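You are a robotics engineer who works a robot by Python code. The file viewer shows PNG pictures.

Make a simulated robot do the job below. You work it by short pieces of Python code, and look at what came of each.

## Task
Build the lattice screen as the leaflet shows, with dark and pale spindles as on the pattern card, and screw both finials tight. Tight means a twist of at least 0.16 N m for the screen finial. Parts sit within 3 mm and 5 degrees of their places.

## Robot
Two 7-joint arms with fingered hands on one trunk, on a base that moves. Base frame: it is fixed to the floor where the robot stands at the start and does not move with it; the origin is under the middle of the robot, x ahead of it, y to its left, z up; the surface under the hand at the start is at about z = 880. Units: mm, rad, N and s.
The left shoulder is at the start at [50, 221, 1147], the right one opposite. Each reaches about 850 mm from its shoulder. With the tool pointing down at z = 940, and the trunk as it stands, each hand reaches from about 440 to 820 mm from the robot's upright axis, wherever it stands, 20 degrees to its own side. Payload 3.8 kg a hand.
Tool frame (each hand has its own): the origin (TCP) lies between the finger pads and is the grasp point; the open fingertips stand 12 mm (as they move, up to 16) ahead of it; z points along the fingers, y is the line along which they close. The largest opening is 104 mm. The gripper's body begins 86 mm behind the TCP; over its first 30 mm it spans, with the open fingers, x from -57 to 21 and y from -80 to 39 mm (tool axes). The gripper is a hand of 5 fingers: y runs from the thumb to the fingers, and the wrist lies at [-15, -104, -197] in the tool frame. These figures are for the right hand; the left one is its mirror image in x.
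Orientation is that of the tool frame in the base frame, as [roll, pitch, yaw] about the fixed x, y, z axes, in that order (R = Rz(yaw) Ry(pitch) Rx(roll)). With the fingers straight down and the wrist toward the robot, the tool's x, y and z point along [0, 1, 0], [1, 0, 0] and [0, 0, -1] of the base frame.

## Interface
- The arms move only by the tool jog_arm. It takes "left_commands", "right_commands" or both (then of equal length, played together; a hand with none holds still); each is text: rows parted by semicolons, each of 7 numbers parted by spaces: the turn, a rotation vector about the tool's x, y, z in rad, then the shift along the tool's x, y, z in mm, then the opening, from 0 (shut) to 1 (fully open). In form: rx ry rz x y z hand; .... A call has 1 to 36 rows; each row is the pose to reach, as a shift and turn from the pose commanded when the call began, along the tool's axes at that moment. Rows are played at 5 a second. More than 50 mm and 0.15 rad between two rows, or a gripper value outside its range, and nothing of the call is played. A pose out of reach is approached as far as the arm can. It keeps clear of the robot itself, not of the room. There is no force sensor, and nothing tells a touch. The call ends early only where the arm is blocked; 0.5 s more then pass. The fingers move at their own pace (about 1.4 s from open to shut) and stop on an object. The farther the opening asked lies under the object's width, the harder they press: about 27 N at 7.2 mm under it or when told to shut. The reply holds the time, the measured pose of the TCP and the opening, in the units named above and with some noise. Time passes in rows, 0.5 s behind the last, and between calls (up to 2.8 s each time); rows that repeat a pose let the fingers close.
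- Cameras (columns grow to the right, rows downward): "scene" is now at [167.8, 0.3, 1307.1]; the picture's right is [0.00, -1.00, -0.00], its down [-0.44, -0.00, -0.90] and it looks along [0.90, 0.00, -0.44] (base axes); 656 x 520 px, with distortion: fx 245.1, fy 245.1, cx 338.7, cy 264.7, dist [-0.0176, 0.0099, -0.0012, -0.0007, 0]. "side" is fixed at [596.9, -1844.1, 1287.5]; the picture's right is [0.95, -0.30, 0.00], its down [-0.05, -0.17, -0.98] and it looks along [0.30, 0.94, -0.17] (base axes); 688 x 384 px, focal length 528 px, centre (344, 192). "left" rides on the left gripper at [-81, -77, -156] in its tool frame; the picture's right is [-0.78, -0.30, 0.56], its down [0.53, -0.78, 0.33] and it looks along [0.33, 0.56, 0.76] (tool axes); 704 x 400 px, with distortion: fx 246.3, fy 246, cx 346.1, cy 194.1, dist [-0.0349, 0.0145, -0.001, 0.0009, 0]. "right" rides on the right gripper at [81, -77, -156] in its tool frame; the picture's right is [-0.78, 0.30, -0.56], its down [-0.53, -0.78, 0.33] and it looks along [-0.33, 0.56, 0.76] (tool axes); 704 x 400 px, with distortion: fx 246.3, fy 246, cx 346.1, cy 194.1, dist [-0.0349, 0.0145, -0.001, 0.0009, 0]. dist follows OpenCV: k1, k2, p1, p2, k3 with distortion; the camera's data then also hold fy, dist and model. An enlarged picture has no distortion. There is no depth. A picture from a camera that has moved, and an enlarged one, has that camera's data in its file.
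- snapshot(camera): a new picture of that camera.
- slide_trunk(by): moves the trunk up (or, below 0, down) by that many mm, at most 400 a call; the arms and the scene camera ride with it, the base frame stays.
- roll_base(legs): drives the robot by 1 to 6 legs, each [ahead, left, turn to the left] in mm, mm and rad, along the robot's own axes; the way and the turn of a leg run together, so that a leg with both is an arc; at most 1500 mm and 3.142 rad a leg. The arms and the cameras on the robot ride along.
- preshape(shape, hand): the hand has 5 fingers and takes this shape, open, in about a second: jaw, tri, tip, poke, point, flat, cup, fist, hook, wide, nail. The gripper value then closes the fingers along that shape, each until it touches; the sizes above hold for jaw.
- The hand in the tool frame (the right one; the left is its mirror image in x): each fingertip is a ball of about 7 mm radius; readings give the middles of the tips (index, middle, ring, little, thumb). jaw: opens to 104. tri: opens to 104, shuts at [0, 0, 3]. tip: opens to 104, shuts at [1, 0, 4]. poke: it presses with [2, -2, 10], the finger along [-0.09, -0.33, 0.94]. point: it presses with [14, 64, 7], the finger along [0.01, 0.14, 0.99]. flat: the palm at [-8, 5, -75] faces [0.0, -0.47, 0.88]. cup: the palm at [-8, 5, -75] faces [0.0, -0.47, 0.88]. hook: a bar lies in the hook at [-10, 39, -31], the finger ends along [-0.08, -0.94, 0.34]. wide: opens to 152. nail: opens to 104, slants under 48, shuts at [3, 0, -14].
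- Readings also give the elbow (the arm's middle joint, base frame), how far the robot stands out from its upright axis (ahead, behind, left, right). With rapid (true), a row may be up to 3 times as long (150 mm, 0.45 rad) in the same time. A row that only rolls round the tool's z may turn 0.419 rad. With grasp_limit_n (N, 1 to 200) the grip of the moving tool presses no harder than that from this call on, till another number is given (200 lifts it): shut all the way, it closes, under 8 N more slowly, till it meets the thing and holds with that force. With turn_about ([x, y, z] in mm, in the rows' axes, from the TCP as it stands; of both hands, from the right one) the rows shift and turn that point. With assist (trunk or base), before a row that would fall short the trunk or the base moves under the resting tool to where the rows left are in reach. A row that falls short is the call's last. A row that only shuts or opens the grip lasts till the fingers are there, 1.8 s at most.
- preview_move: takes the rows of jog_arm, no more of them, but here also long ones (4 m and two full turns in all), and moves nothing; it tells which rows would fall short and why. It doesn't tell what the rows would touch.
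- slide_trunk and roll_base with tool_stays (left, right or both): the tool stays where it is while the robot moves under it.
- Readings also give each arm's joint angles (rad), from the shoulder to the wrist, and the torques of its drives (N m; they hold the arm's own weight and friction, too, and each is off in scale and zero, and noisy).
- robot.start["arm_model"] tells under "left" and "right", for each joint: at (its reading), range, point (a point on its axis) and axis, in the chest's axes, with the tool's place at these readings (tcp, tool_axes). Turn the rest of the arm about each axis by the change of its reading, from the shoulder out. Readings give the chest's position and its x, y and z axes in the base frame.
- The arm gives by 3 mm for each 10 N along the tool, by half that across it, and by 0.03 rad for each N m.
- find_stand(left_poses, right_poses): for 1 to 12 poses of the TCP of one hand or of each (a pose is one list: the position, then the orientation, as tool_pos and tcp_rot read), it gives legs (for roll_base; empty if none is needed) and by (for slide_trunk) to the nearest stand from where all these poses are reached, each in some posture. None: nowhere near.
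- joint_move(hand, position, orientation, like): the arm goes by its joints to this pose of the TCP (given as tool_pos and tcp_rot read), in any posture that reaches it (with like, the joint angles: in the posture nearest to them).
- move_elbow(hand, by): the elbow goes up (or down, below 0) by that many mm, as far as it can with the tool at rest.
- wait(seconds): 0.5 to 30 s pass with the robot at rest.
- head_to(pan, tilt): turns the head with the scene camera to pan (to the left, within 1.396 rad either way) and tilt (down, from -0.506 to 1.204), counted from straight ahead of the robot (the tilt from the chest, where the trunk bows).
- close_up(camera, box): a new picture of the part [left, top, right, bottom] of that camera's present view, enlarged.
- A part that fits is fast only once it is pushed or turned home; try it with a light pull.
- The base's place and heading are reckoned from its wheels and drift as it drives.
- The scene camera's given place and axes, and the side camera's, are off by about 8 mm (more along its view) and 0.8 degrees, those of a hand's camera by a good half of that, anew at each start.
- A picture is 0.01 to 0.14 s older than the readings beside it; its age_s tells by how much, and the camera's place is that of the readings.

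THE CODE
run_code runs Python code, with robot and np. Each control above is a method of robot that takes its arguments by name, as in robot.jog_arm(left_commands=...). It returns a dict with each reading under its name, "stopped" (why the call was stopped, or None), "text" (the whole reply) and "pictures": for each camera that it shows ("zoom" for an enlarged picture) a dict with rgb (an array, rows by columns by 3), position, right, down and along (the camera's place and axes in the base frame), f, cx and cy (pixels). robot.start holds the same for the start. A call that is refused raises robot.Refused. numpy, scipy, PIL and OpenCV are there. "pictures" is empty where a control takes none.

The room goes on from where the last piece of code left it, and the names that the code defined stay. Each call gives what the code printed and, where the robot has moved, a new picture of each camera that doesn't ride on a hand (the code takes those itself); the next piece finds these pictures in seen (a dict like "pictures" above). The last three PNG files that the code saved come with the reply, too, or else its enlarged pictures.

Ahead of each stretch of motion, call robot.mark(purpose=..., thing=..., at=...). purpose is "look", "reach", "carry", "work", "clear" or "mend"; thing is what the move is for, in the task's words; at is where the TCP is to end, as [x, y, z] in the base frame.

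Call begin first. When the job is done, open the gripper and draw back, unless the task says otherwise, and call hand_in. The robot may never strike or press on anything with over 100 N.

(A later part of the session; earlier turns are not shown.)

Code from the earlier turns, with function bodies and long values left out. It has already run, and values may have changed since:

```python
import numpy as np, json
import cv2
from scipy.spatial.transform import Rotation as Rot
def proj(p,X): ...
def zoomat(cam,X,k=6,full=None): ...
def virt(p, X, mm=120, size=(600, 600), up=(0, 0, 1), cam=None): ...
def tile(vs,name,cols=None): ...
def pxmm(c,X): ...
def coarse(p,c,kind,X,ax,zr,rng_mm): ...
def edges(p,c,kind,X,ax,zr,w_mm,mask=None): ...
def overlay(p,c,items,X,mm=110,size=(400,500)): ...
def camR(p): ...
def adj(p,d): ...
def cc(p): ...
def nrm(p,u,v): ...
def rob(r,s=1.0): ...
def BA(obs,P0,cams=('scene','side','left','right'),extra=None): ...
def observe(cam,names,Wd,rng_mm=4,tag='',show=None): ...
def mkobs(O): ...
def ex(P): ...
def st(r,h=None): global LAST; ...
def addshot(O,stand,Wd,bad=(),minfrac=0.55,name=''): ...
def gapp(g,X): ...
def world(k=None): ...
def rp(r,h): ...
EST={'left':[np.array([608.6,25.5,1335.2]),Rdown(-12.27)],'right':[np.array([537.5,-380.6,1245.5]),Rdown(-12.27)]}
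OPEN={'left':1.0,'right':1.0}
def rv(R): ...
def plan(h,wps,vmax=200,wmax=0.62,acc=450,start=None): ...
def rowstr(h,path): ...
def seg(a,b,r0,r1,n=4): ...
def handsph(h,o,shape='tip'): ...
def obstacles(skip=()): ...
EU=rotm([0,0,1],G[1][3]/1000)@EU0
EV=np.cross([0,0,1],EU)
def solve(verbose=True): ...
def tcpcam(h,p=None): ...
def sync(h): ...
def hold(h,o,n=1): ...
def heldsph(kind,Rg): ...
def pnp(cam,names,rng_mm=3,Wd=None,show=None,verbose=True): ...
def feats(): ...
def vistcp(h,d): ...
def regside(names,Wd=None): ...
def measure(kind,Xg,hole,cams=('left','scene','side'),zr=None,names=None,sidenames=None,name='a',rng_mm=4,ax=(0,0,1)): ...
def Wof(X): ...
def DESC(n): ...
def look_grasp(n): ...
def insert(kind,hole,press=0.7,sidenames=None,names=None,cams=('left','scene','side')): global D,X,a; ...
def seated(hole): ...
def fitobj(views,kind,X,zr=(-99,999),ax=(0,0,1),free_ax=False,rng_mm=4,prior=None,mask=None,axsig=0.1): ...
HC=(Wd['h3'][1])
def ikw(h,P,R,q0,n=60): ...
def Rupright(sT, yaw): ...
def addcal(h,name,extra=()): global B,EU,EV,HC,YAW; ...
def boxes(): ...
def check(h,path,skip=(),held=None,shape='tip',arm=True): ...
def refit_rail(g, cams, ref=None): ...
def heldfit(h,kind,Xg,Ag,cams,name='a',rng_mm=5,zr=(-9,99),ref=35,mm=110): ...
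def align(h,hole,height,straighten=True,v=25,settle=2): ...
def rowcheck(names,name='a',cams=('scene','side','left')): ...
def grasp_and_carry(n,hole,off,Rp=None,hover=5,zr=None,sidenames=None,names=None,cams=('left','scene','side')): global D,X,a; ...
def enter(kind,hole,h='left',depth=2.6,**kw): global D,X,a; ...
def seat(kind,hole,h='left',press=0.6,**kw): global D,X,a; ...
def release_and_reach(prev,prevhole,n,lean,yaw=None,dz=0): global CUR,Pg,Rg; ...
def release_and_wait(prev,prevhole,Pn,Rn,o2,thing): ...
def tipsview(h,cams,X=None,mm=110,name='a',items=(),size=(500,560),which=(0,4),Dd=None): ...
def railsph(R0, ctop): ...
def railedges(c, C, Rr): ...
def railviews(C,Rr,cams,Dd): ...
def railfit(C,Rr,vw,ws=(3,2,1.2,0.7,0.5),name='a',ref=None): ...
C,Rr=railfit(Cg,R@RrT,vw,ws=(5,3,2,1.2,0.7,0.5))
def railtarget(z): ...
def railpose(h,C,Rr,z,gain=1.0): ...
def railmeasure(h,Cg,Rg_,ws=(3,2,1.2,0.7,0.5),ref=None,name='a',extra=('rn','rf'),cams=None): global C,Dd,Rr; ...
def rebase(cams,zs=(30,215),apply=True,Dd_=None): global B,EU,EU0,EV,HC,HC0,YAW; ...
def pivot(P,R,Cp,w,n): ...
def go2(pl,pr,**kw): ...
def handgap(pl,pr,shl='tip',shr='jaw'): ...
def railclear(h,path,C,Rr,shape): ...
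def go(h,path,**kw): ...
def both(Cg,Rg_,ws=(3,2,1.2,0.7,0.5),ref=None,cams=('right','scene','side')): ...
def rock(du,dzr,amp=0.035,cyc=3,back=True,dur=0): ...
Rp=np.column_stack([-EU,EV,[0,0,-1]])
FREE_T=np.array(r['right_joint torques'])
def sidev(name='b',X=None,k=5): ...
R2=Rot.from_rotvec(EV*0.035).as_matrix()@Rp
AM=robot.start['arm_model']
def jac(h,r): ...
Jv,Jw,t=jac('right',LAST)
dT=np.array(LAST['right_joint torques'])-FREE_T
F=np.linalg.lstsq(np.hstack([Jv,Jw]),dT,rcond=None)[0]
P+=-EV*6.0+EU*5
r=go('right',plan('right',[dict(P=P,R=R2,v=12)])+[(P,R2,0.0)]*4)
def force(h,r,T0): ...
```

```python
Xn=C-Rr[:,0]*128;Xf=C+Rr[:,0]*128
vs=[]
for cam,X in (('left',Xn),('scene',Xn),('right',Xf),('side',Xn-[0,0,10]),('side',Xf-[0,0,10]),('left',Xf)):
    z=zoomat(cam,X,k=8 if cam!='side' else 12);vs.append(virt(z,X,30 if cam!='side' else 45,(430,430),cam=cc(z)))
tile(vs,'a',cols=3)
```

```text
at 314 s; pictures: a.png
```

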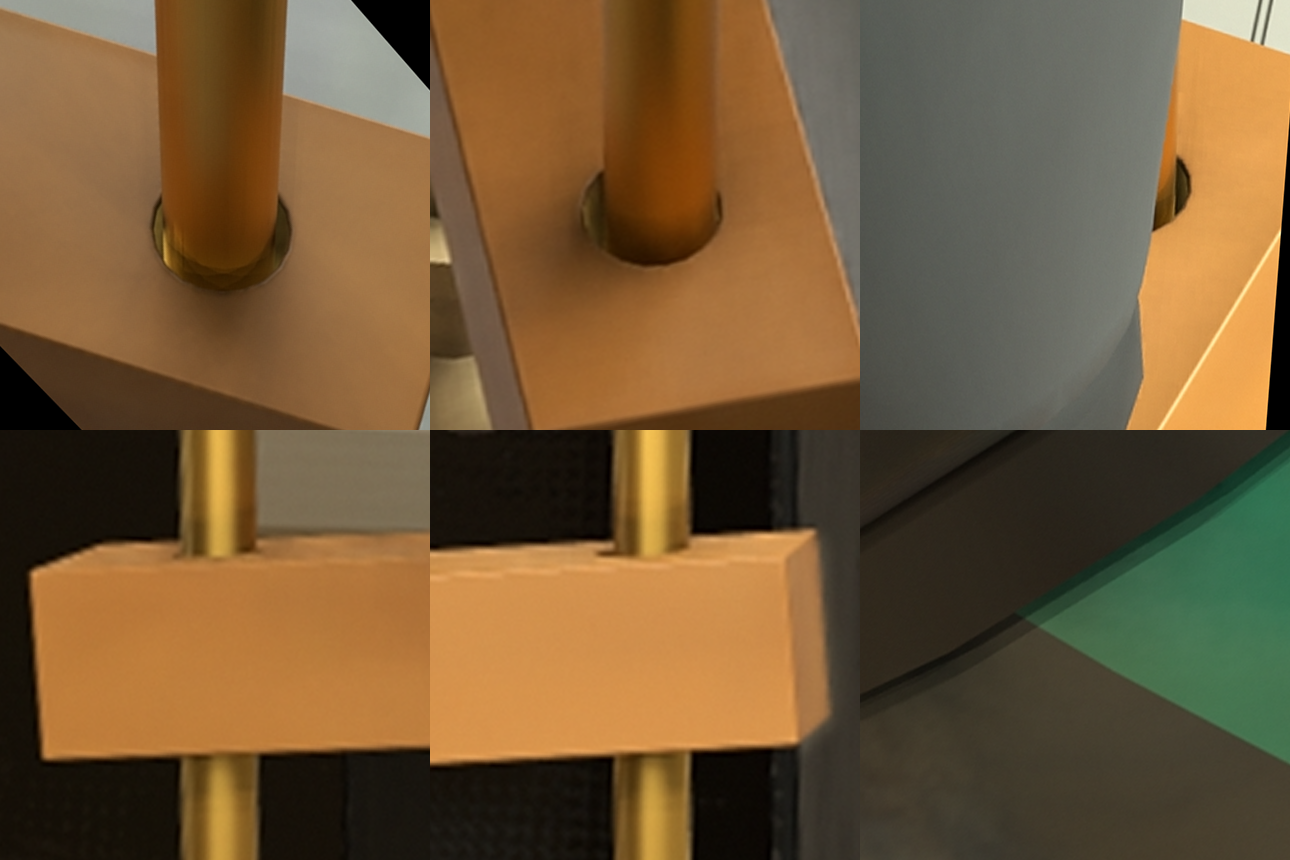

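```python
print(handsph('right',0,'jaw').round(0))
```

```text
[[  -0.    7.    4.    8.]
 [   1.   12.   -5.    8.]
 [   2.   17.  -14.    8.]
 [   4.   22.  -22.    8.]
 [   5.   27.  -31.    9.]
 [   6.   32.  -40.    9.]
 [   6.   32.  -40.    9.]
 [   8.   30.  -55.   10.]
 [  10.   28.  -70.   11.]
 [  12.   26.  -85.   12.]
 [  -0.   -7.    3.    8.]
 [   1.  -12.   -8.    8.]
 [   2.  -17.  -19.    9.]
 [   2.  -22.  -30.   10.]
 [   3.  -27.  -41.   11.]
 [   4.  -32.  -52.   12.]
 [   4.  -32.  -52.   13.]
 [   5.  -33.  -67.   14.]
 [   7.  -34.  -81.   15.]
 [   8.  -35.  -96.   16.]
 [ -12.    7.    4.    8.]
 [ -12.   13.   -5.    8.]
 [ -12.   18.  -14.    8.]
 [ -12.   24.  -22.    8.]
 [ -12.   29.  -31.    9.]
 [ -12.   35.  -40.    9.]
 [ -12.   35.  -40.    9.]
 [ -13.   32.  -55.   10.]
 [ -13.   29.  -70.   11.]
 [ -14.   26.  -85.   12.]
 [ -28.    7.    4.    8.]
 [ -28.   13.   -5.    8.]
 [ -28.   18.  -14.    8.]
 [ -28.   24.  -22.    8.]
 [ -28.   29.  -31.    9.]
 [ -28.   35.  -40.    9.]
 [ -28.   35.  -40.    9.]
 [ -29.   32.  -55.   10.]
 [ -29.   29.  -70.   11.]
 [ -30.   26.  -85.   12.]
 [ -44.    7.  -14.    8.]
 [ -44.   13.  -19.    8.]
 [ -44.   18.  -24.    8.]
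 [ -44.   24.  -30.    8.]
 [ -44.   29.  -35.    9.]
 [ -44.   35.  -40.    9.]
 [ -44.   35.  -40.    9.]
 [ -45.   32.  -55.   10.]
 [ -45.   29.  -70.   11.]
 [ -46.   26.  -85.   12.]
 [   6.   20.  -88.   16.]
 [   6.    4.  -96.   17.]
 [   6.  -12. -105.   18.]
 [   6.  -29. -114.   18.]
 [   6.  -45. -122.   19.]
 [ -18.   20.  -88.   16.]
 [ -18.    4.  -96.   17.]
 [ -18.  -12. -105.   18.]
 [ -18.  -29. -114.   18.]
 [ -18.  -45. -122.   19.]
 [ -40.   20.  -88.   16.]
 [ -40.    4.  -96.   17.]
 [ -40.  -12. -105.   18.]
 [ -40.  -29. -114.   18.]
 [ -40.  -45. -122.   19.]
 [ -15.  -54. -143.   40.]
 [ -15.  -79. -170.   44.]
 [ -15. -104. -197.   47.]
 [  25.  -80. -160.   12.]
 [  56.  -82. -164.   13.]
 [  86.  -85. -167.   14.]
 [  86.  -85. -167.   30.]]
at 314 s; pictures: none, as the robot has not moved
```

```python
P0_=EST['right'][0].copy()
Ph=P0_-EV*6.5-EU*1.0;Ph[2]=1112
P=Ph-EV*4.0+EU*1.0;P[2]=1080.5
path=plan('right',[dict(P=P0_+[0,0,4],R=Rp,v=30,r=2),dict(P=Ph,R=Rp,v=30,r=2),dict(P=P,R=R2,v=25)])+[(P,R2,0.0)]*2
r=go('right',path)
print(r['right_fingertips'],r['left_tool_pos']);force('right',r,FREE_T)
if not r['stopped']:
    both(C,Rr,ref=HC[2]+70)
```

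```text
t=316.8 stopped=stopped in row 10 (right hand): the arm was blocked; the commanded pose is now the measured one
 right: pos [698.6, -202.0, 1111.1] rot [3.126, -0.004, 2.903] w 1.2 q [1.445, 0.295, -0.958, 0.799, 1.651, -1.55, -1.084] elbow [368.7, -342.6, 1232.5]
  rows 11 meas-est [ 3.01  6.57 30.6 ] [  7.61 -33.86  12.45] tips [6.0, 8.4, 4.6] [0.3, -8.9, 4.0]
[[6.0, 8.4, 4.6], [-10.8, 6.0, 3.4], [-27.7, 8.2, -0.5], [-42.9, 10.2, -11.7], [0.3, -8.9, 4.0]] [566.9, -170.0, 1081.7]
right F u,v,z -1.2 -3.1 -9.8
at 317 s; pictures: scene, side
```

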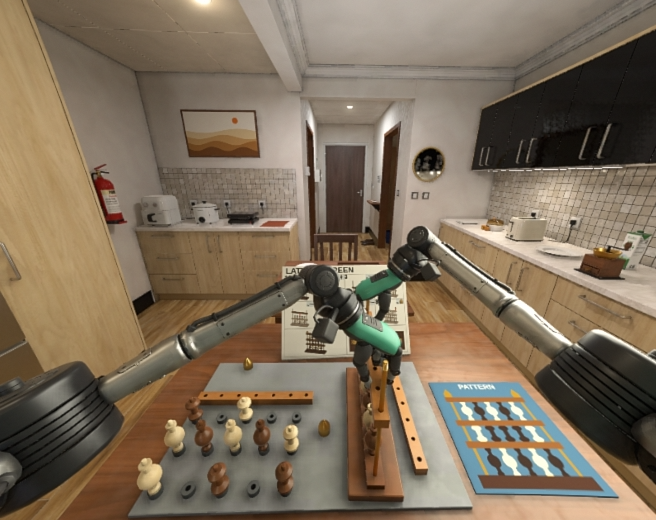

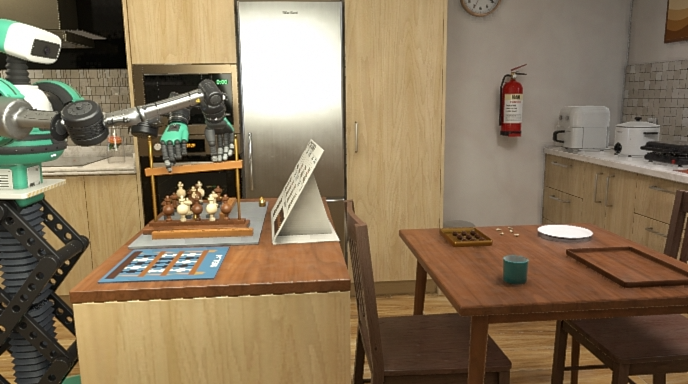

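```python
both(C,Rr,ref=HC[2]+70)
print(r['text'][:700])
```

```text
pnp right 12 noise [-0.36 -1.16  1.14  0.66 -3.18 -3.02] med 0.08 bad []
  pnp scene 23 noise [-0.2   0.42  0.53 -0.35 -0.15 -0.15] med 0.12 bad []
  rail 724 / 1008 near hole-rod [ 0.79 -1.66 75.24] far [ 0.16 -1.66 93.2 ] roll deg -0.11
  vis-est [-1.29  0.19 -2.4 ] top centre in tool [64.26 -1.24 15.32] rail x in tool [-99.7   -1.27  -7.62]
   left tips in rail [array([-72.06, -12.17, -10.14]), array([-72.93,  15.33,  -9.23])]
   right tips in rail [array([58.78, 10.27,  6.44]), array([92.77, 10.46,  8.96]), array([108.76,  12.48,  19.01]), array([64.73, -6.95,  6.28])]
clock: 316.8
left_tool_pos: [566.9, -170.0, 1081.7]
left_tcp_rot: [3.138, -0.001, -0.249]
left_grip_width: 11.9
left_shape: tip
left_fingertips: [[-1.1, 12.2, 3.8], [9.6, -2.1, -58.4], [25.0, -5.2, -66.1], [36.8, -6.1, -69.5], [-2.0, -15.3, 2.9]]
left_joint angles: [1.354, 0.335, -1.18, 1.466, 1.63, -1.281, -0.564]
left_joint torques: [15.85, 0.52, 7.21, 0.94, -0.64, 1.16, -0.14]
left_elbow: [484.6, 221.2, 1201.1]
right_tool_pos: [698.6, -202.0, 1111.1]
right_tcp_rot: [3.126, -0.004, 2.903]
right_grip_width: 1.2
right_shape: jaw
right_fingertips: [[6.0, 8.4, 4.6], [-10.8, 6.0, 3.4], [-27.7, 8.2, -0.5], [-42.9, 10.2, -11.7], [0.3, -8.9, 4.0]]
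right_joint angles: [1.445, 0.295, -0.958, 0.799,
at 317 s; pictures: a.png, b.png
```

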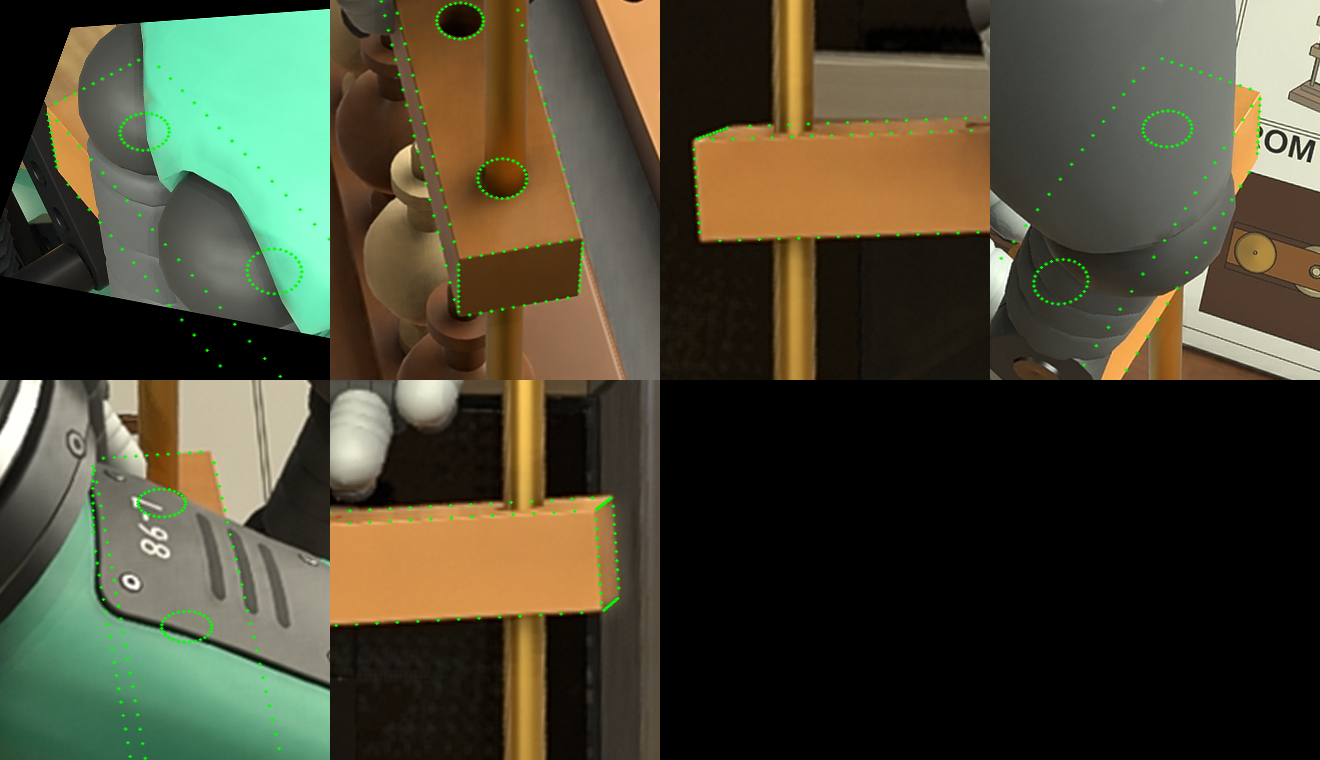

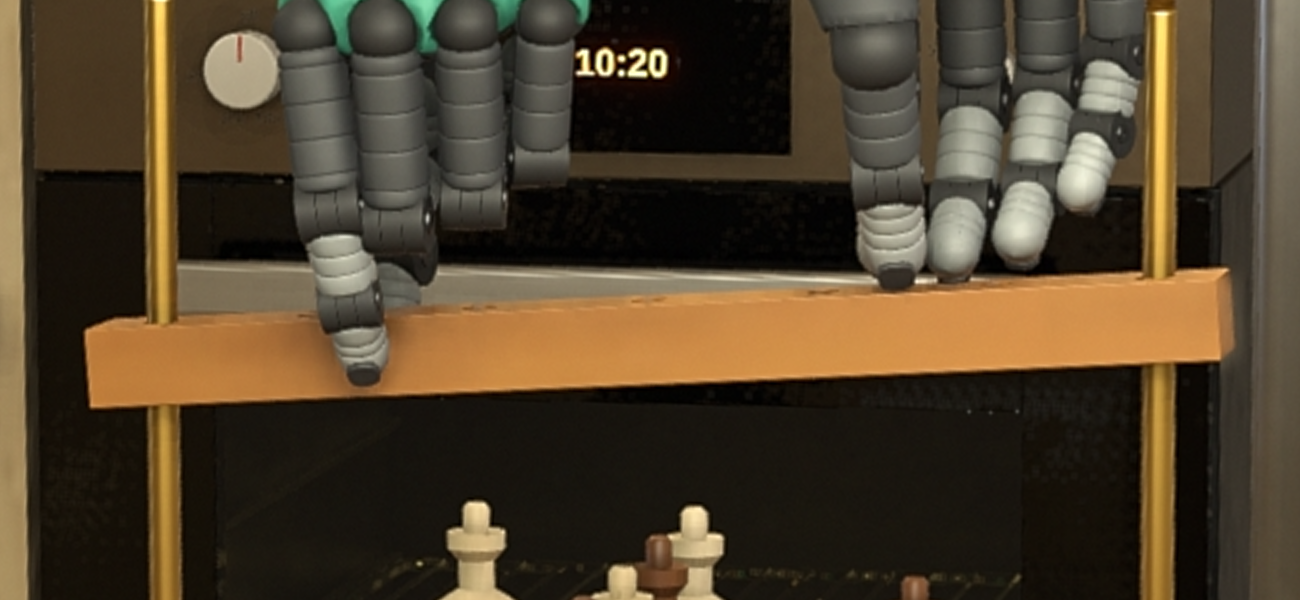

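```python
P=EST['right'][0]-EV*6.5-EU*1.5+[0,0,-25]
r=go('right',plan('right',[dict(P=P,R=R2,v=25)])+[(P,R2,0.0)])
print(r['right_fingertips'],r['left_tool_pos']);force('right',r,FREE_T)
if not r['stopped']:
    railmeasure('right',C,Rr,ref=HC[2]+70,extra=(),cams=['right','scene','side'])
    r=robot.wait(seconds=8);st(r);force('right',r,FREE_T);print(r['right_fingertips'])
    both(C,Rr,ref=HC[2]+70)
```

```text
t=318.4 stopped=None
 right: pos [696.5, -203.6, 1108.4] rot [3.112, -0.014, 2.891] w 0.2 q [1.438, 0.288, -0.948, 0.775, 1.653, -1.548, -1.091] elbow [373.1, -337.1, 1230.7]
  rows 7 meas-est [ 0.97  4.32 22.3 ] [ 23.44 -27.69   0.03] tips [5.7, 1.8, 4.6] [-1.4, -1.6, 1.6]
[[5.7, 1.8, 4.6], [-10.6, 0.3, 3.0], [-27.9, 4.2, 0.9], [-42.3, 5.5, -11.9], [-1.4, -1.6, 1.6]] [566.0, -169.4, 1081.7]
right F u,v,z -8.0 -9.6 -54.1
  pnp right 12 noise [-0.48 -0.55  0.78 -1.21 -1.46 -0.86] med 0.06 bad []
  pnp scene 23 noise [-0.03 -0.11 -0.44  0.05 -0.26 -0.28] med 0.11 bad []
  rail 701 / 1046 near hole-rod [ 0.66 -1.6  75.23] far [ 0.03 -1.64 93.16] roll deg -0.35
  vis-est [ 0.52  5.29 20.46] top centre in tool [63.24 -0.93 13.8 ] rail x in tool [-99.63   0.03  -8.56]
t=326.4 stopped=None
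 left: pos [565.6, -169.3, 1082.4] rot [3.133, -0.005, -0.243] w 11.2 q [1.351, 0.335, -1.182, 1.466, 1.627, -1.276, -0.564] elbow [484.6, 221.2, 1201.1]
 right: pos [696.3, -203.6, 1108.4] rot [3.111, -0.017, 2.894] w 0.2 q [1.436, 0.288, -0.948, 0.775, 1.653, -1.55, -1.091] elbow [373.1, -337.1, 1230.7]
right F u,v,z -7.6 -7.9 -54.0
[[5.7, 1.8, 4.6], [-10.6, 0.3, 3.0], [-27.9, 4.2, 0.9], [-42.3, 5.5, -11.9], [-1.4, -1.6, 1.6]]
  pnp right 12 noise [-0.51 -0.4   0.73 -0.42 -1.56 -0.87] med 0.06 bad []
  pnp scene 23 noise [ 0.11  0.02 -0.29 -0.05 -0.47 -0.17] med 0.12 bad []
  rail 709 / 1062 near hole-rod [ 0.63 -1.62 75.24] far [ 0.   -1.61 93.16] roll deg -0.32
  vis-est [ 0.31  5.28 20.48] top centre in tool [63.06 -0.85 13.88] rail x in tool [-99.63  -0.03  -8.64]
   left tips in rail [array([-72.62, -11.06, -11.32]), array([-70.72,  15.16, -10.14])]
   right tips in rail [array([57.95,  2.51,  4.38]), array([91.74,  4.89,  5.25]), array([107.19,   5.78,  16.8 ]), array([65.28, -0.97,  6.63])]
at 326 s; pictures: scene, side, a.png, b.png
```

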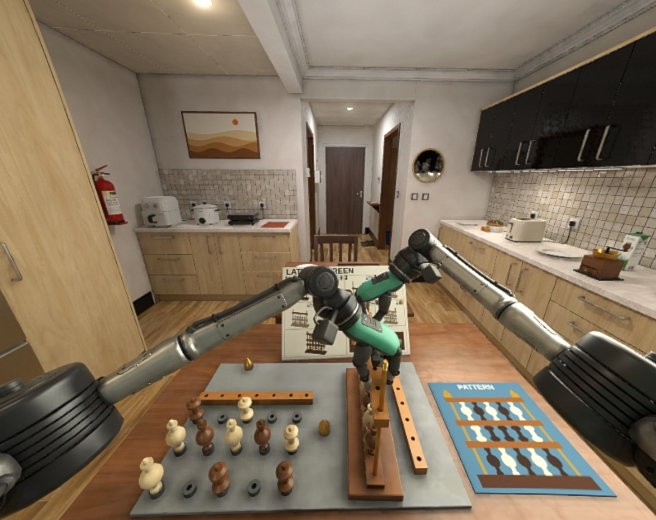

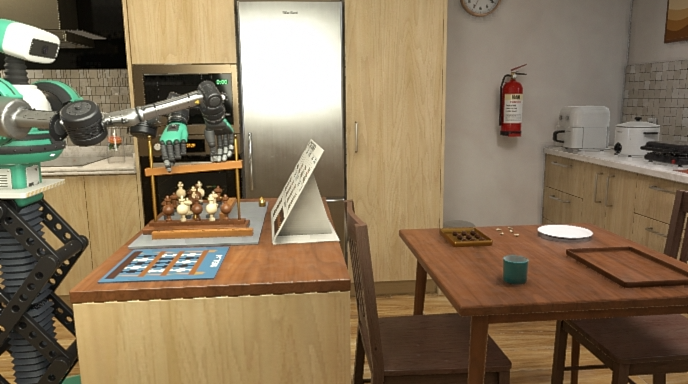

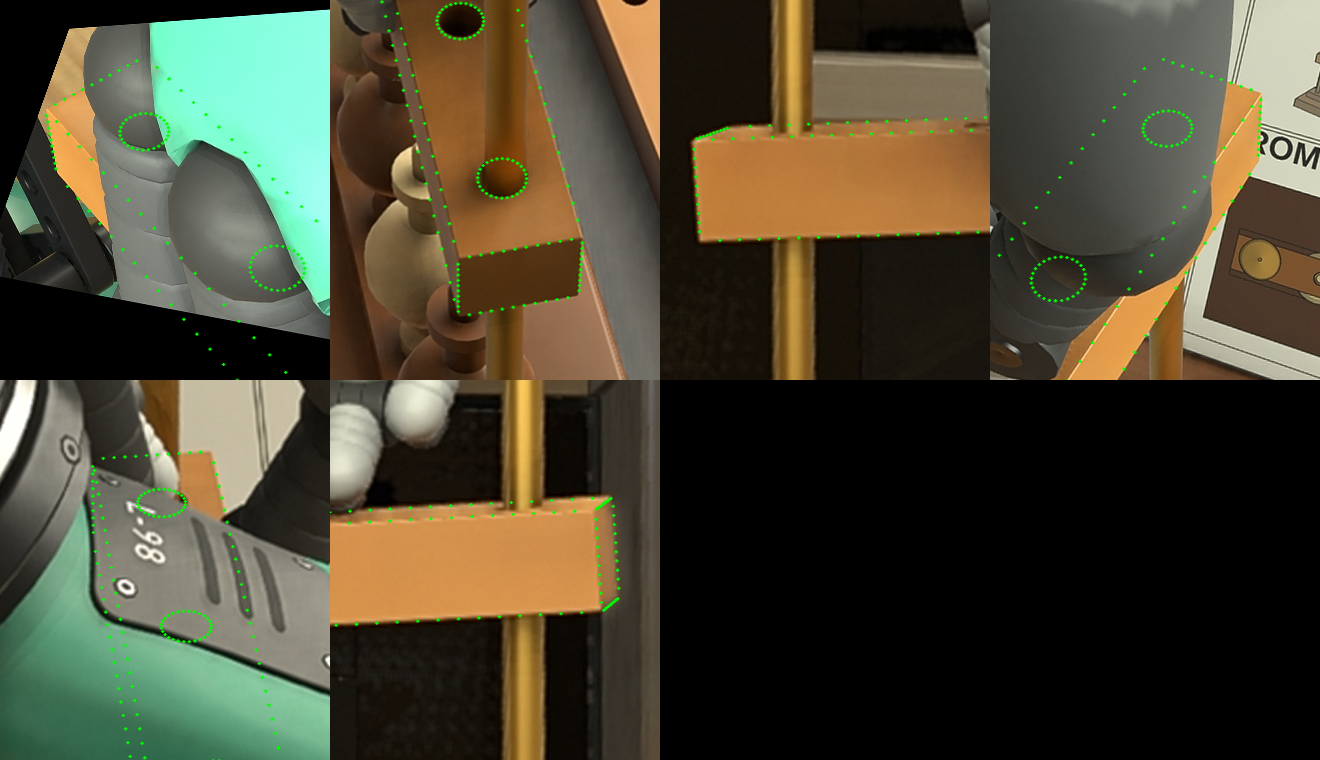

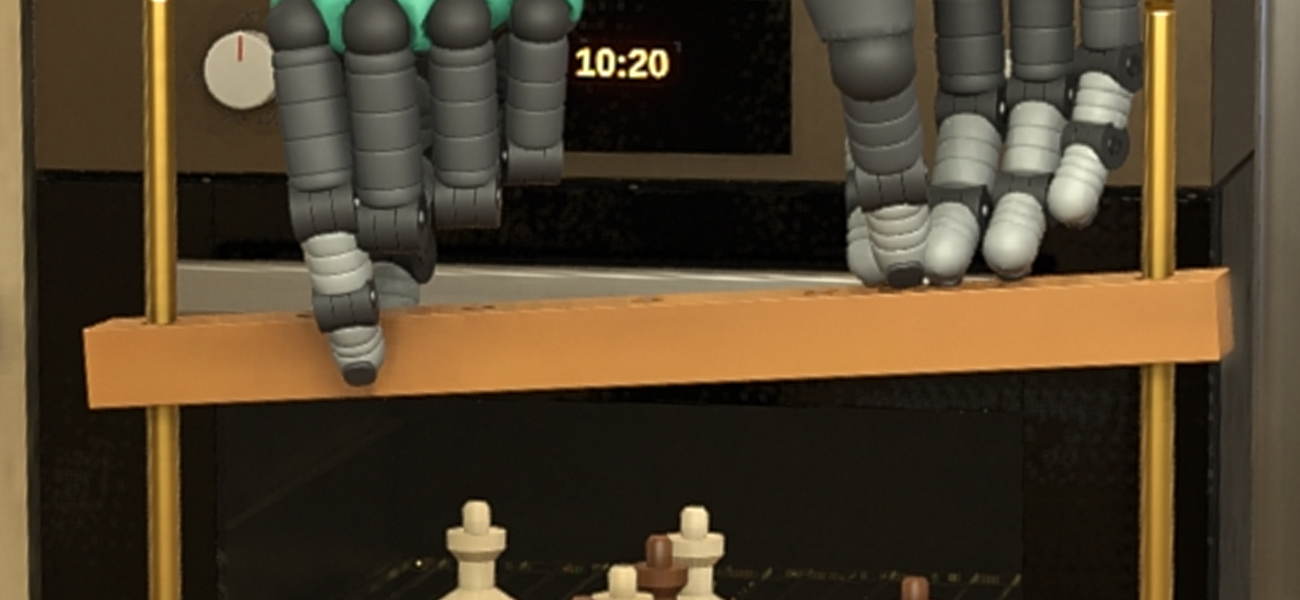

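```python
LT0=np.array([16.0,-0.8,7.1,2.3,0.3,0.5,-0.05])
Pr_=EST['right'][0]+EU*9+EV*1.5+[0,0,-2.5];Pl_=EST['left'][0]+EU*6
n=6
pr=[(EST['right'][0]+(Pr_-EST['right'][0])*(i+1)/n,R2,0.0) for i in range(n)]+[(Pr_,R2,0.0)]*2
pl=[(EST['left'][0]+(Pl_-EST['left'][0])*(i+1)/n,EST['left'][1],0.0) for i in range(n)]
r=go2(pl,pr);force('right',r,FREE_T);force('left',r,LT0);print(r['right_fingertips'],r['left_fingertips'])
both(C,Rr,ref=HC[2]+70)
```

```text
t=328.1 stopped=None
 left: pos [567.8, -170.2, 1082.9] rot [3.133, -0.008, -0.246] w 11.2 q [1.351, 0.326, -1.182, 1.443, 1.628, -1.279, -0.578] elbow [483.4, 219.5, 1197.4]
 right: pos [697.9, -203.4, 1108.2] rot [3.11, -0.022, 2.896] w 0.2 q [1.461, 0.246, -0.951, 0.686, 1.651, -1.562, -1.131] elbow [372.8, -329.2, 1233.6]
   left meas-est [-2.96  1.53  1.31] [-10.3   -5.64   5.31] torques [18.22, 0.34, 9.07, 2.05, -0.05, 0.95, -0.09]
   right meas-est [-6.72  5.31 24.6 ] [ 27.41 -20.37   4.85] torques [-7.43, 6.25, -10.82, -6.7, -5.18, 0.81, -0.91]
right F u,v,z 9.6 -5.6 -56.7
left F u,v,z 2.0 1.7 4.3
[[6.2, 0.6, 2.5], [-10.6, 0.3, 3.0], [-27.9, 4.2, 0.9], [-42.3, 5.5, -11.9], [-2.1, -1.4, 0.8]] [[-1.1, 12.2, 3.8], [9.6, -2.1, -58.4], [25.0, -5.2, -66.1], [36.8, -6.1, -69.5], [-0.8, -14.6, 3.5]]
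  pnp right 12 noise [-0.05 -0.76  1.75  1.05 -0.54 -2.59] med 0.08 bad []
  pnp scene 23 noise [ 0.16  0.23 -0.45  0.14 -0.49  0.06] med 0.11 bad []
  rail 709 / 1071 near hole-rod [ 0.9  -1.58 75.24] far [ 0.27 -1.65 93.18] roll deg -0.34
  vis-est [-7.44  6.61 22.85] top centre in tool [63.86 -1.4  14.21] rail x in tool [-99.56  -0.5   -9.41]
   left tips in rail [array([-72.27, -11.19, -11.13]), array([-72.12,  15.61, -10.87])]
   right tips in rail [array([58.5 ,  2.08,  6.31]), array([92.58,  5.9 ,  4.83]), array([108.11,   6.89,  16.26]), array([66.93,  0.09,  7.16])]
at 328 s; pictures: scene, side, a.png, b.png
```

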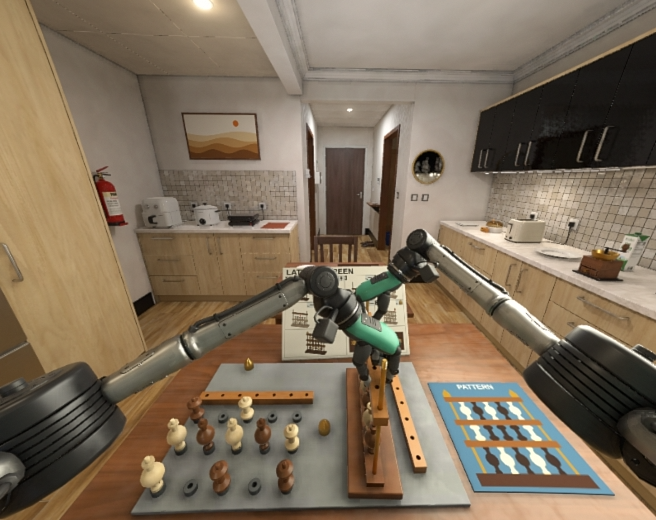

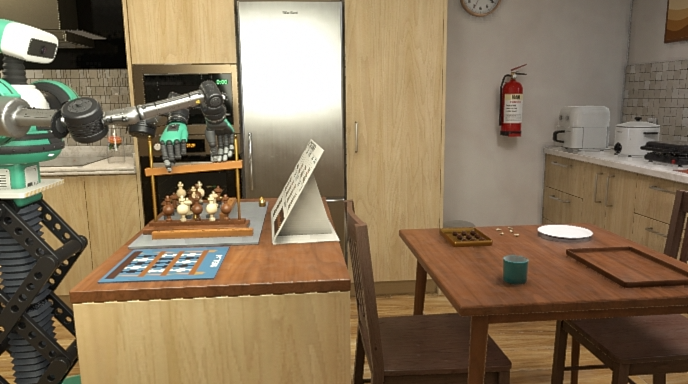

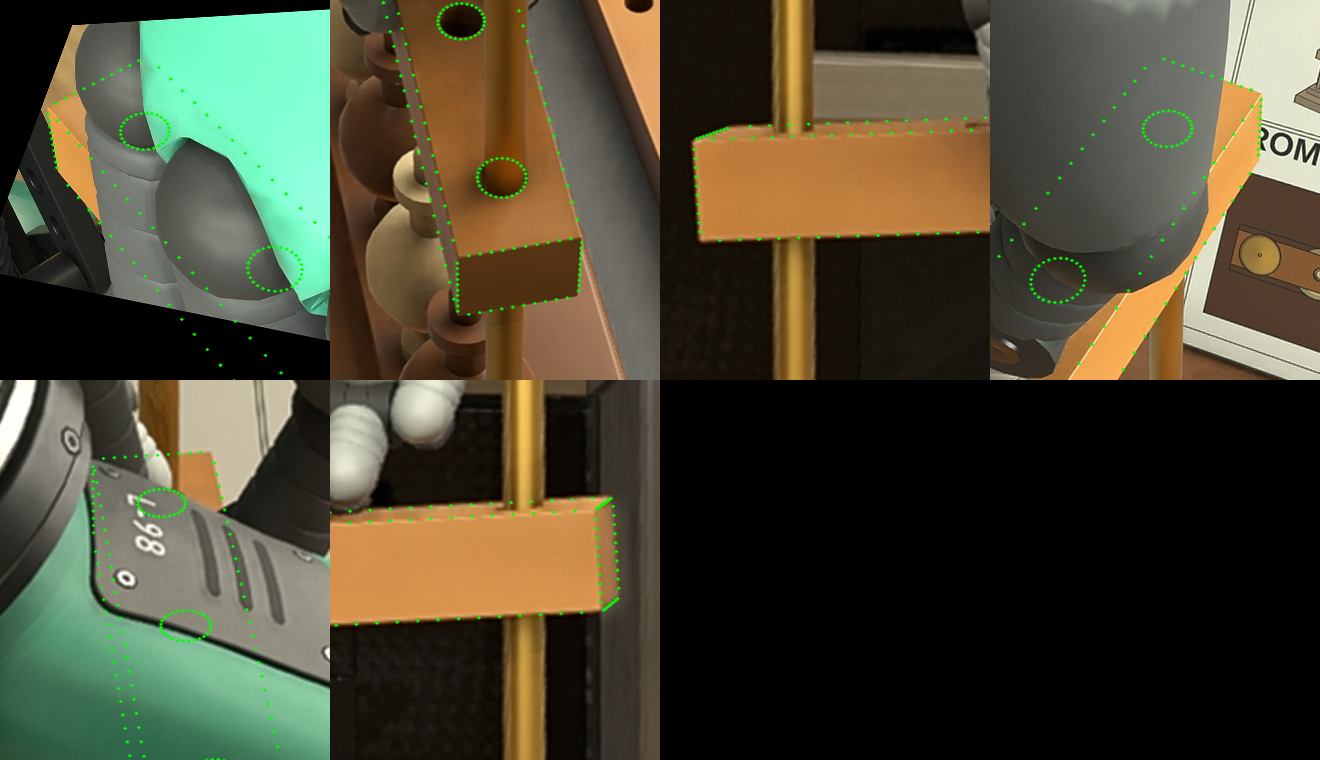

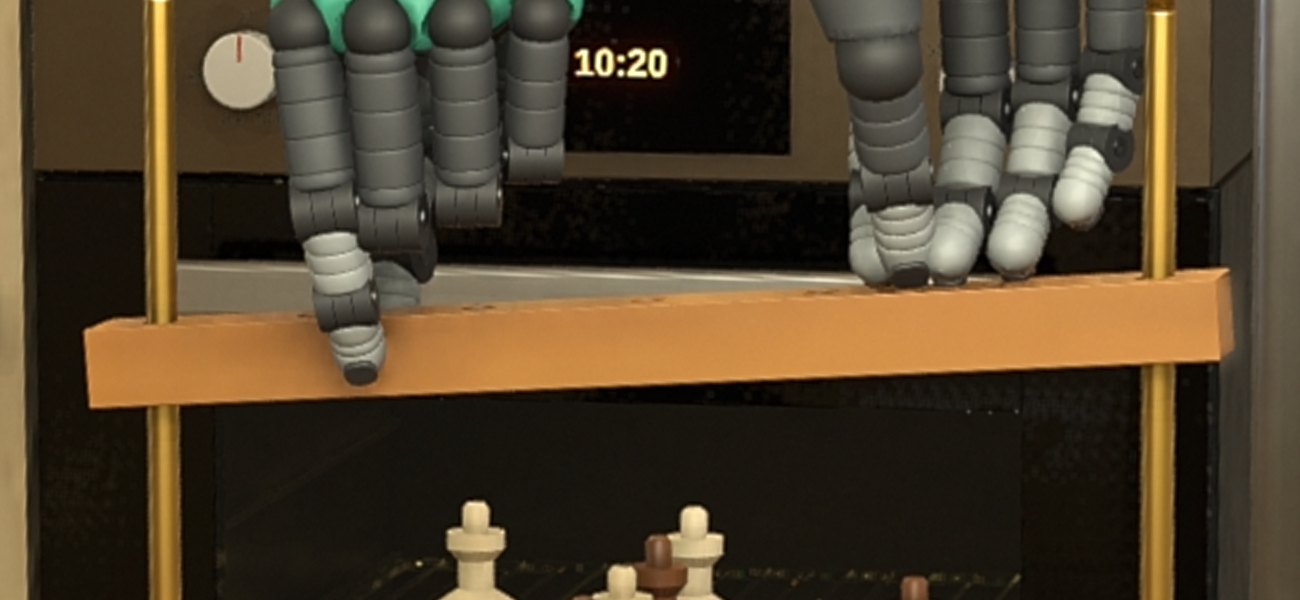

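```python
def ramp2(dl,dr,n=6,extra=2,Rr_=None,Rl_=None):
    out=[]
    for h,d,Rn in (('left',dl,Rl_),('right',dr,Rr_)):
        P,R=EST[h];w=np.zeros(3) if Rn is None else rv(Rn@R.T)
        p=[(P+np.array(d)*(i+1)/n,Rot.from_rotvec(w*(i+1)/n).as_matrix()@R,OPEN[h]) for i in range(n)];out.append(p+[p[-1]]*extra)
    r=go2(*out);force('right',r,FREE_T);force('left',r,LT0);print(r['right_fingertips'],r['left_fingertips']);return r
def holeviews():
    Xn=C-Rr[:,0]*128;Xf=C+Rr[:,0]*128;vs=[]
    for cam,X in (('left',Xn),('scene',Xn),('right',Xf)):
        z=zoomat(cam,X,k=8);vs.append(virt(z,X,30,(430,430),cam=cc(z)))
    tile(vs,'c',cols=3)
r=ramp2(-EV*7,EV*11)
both(C,Rr,ref=HC[2]+70);holeviews()
```

```text
t=329.3 stopped=stopped in row 4 (right hand): the arm was blocked; the commanded pose is now the measured one
 left: pos [569.1, -173.3, 1083.2] rot [3.138, 0.002, -0.251] w 11.1 q [1.356, 0.323, -1.178, 1.445, 1.634, -1.29, -0.572] elbow [484.4, 218.4, 1199.6]
 right: pos [703.9, -203.3, 1109.4] rot [3.116, -0.033, 2.894] w 0.2 q [1.468, 0.237, -0.941, 0.679, 1.639, -1.573, -1.121] elbow [376.0, -326.4, 1239.5]
   left meas-est [0.08 5.21 1.61] [-2.98  2.83  0.35] torques [16.7, 2.82, 7.62, -1.33, -2.29, 2.16, -0.51]
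   right meas-est [-3.46 -5.25 25.8 ] [24.29 -8.25  2.88] torques [16.64, 1.07, 2.4, 2.72, -0.46, 0.79, -0.4]
right F u,v,z 2.1 -0.7 -13.1
left F u,v,z 12.8 -0.6 -3.1
[[5.6, 2.2, 4.2], [-12.2, 1.6, 2.4], [-27.9, 4.2, 0.9], [-42.3, 5.5, -11.9], [-3.0, 0.3, 1.0]] [[-1.1, 10.8, 4.0], [9.6, -2.1, -58.4], [25.0, -5.2, -66.1], [36.8, -6.1, -69.5], [-2.9, -15.4, 3.2]]
  pnp right 12 noise [-1.56 -1.48  0.46 -1.54 -3.37  0.8 ] med 0.09 bad []
  pnp scene 23 noise [-0.27  0.56 -1.33  0.41 -0.19 -0.13] med 0.12 bad []
  rail 791 / 1164 near hole-rod [ 1.4  -1.68 75.29] far [ 0.77 -1.71 93.14] roll deg -0.45
  vis-est [-2.01  0.92 -2.39] top centre in tool [67.8  -2.53 15.6 ] rail x in tool [-99.45  -0.12 -10.48]
   left tips in rail [array([-70.14, -11.8 , -11.29]), array([-71.87,  14.39, -10.23])]
   right tips in rail [array([63.05,  4.65,  4.97]), array([96.7 ,  6.7 ,  4.81]), array([112.36,   7.66,  16.06]), array([71.94,  2.69,  7.19])]
at 329 s; pictures: scene, side, a.png, b.png, c.png
```

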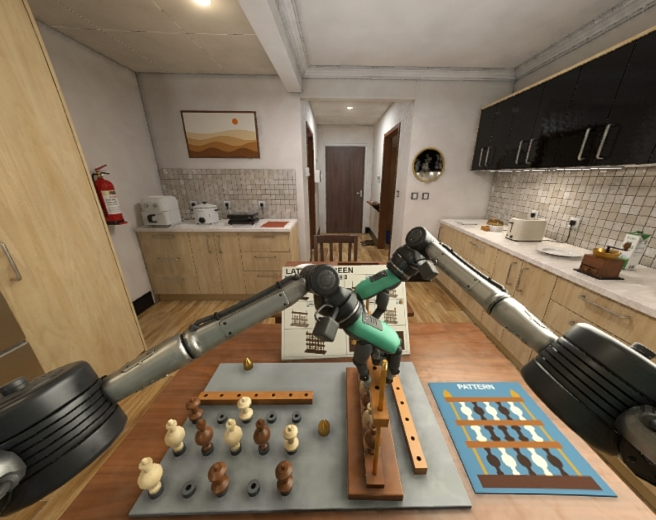

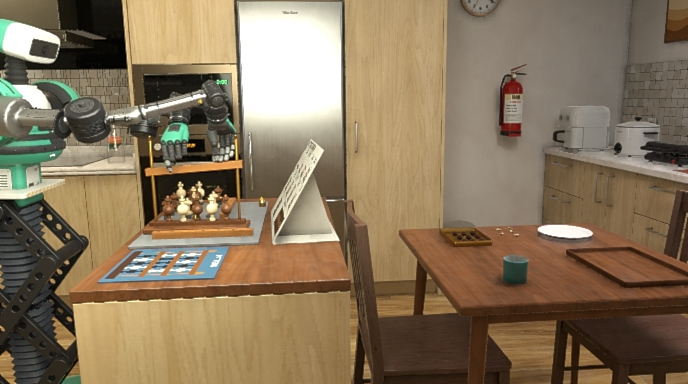

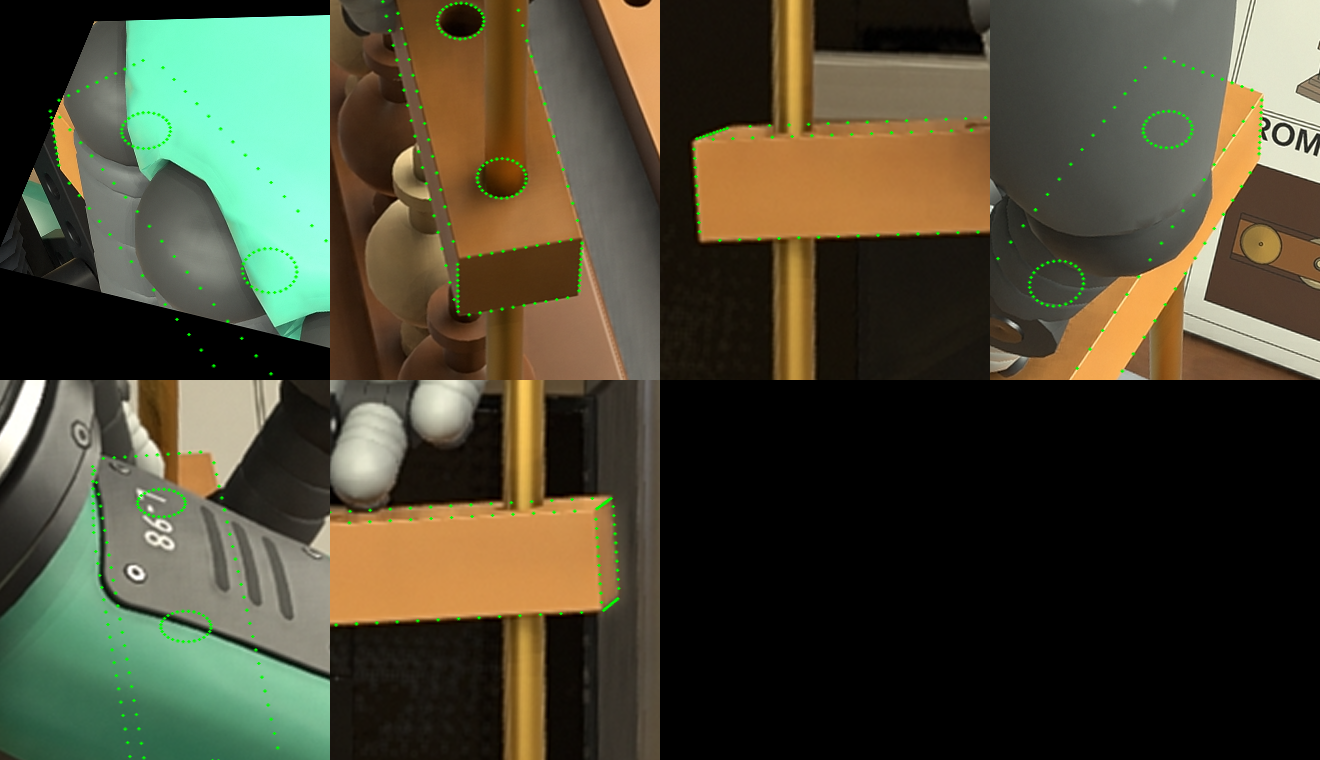

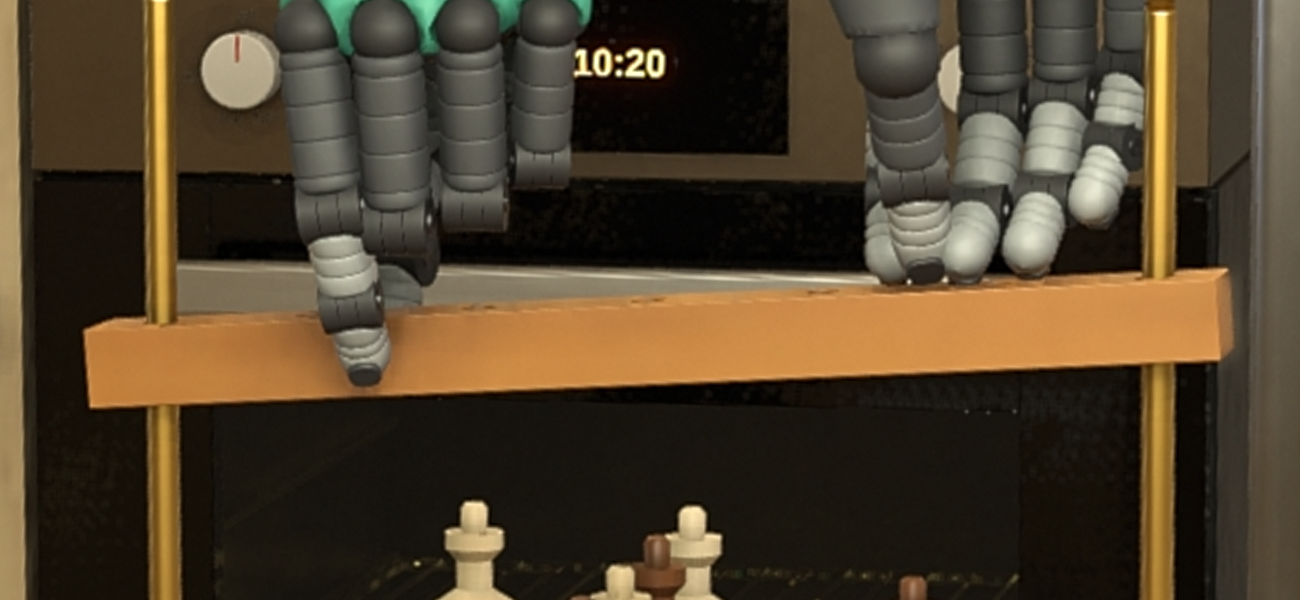

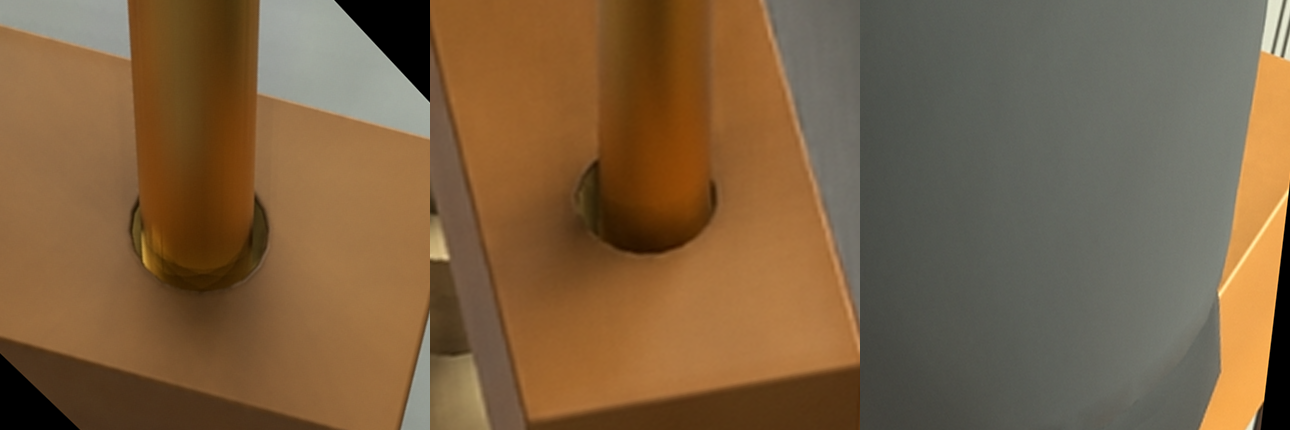

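```python
PLv,RLv=tcpcam('left');print(PLv,EST)
X=PLv+RLv@np.array([10,10,-22])
vs=[]
for cam in ('side','scene','right','left'):
    z=zoomat(cam,X,k=4 if cam!='side' else 8);v=virt(z,X,100,(600,600),cam=cc(z));im=v['rgb'].copy()
    for yy in (-10,0,10,20,30,40):
        for zz,col in ((-10,(255,0,0)),(-20,(0,255,0)),(-30,(0,128,255))):
            u_,v_=proj(v,PLv+RLv@np.array([11,yy,zz]));cv2.circle(im,(int(u_),int(v_)),4 if yy==0 else 2,col,-1)
    vs.append(im)
tile(vs,'a',cols=2)
```

```text
[ 568.92 -171.94 1081.65] {'left': [array([ 569.1, -173.3, 1083.2]), array([[ 0.97, -0.25, -0.  ],
       [-0.25, -0.97, -0.  ],
       [-0.  ,  0.  , -1.  ]])], 'right': [array([ 703.9, -203.3, 1109.4]), array([[-0.97,  0.25, -0.03],
       [ 0.24,  0.97,  0.03],
       [ 0.03,  0.03, -1.  ]])]}
at 329 s; pictures: a.png
```

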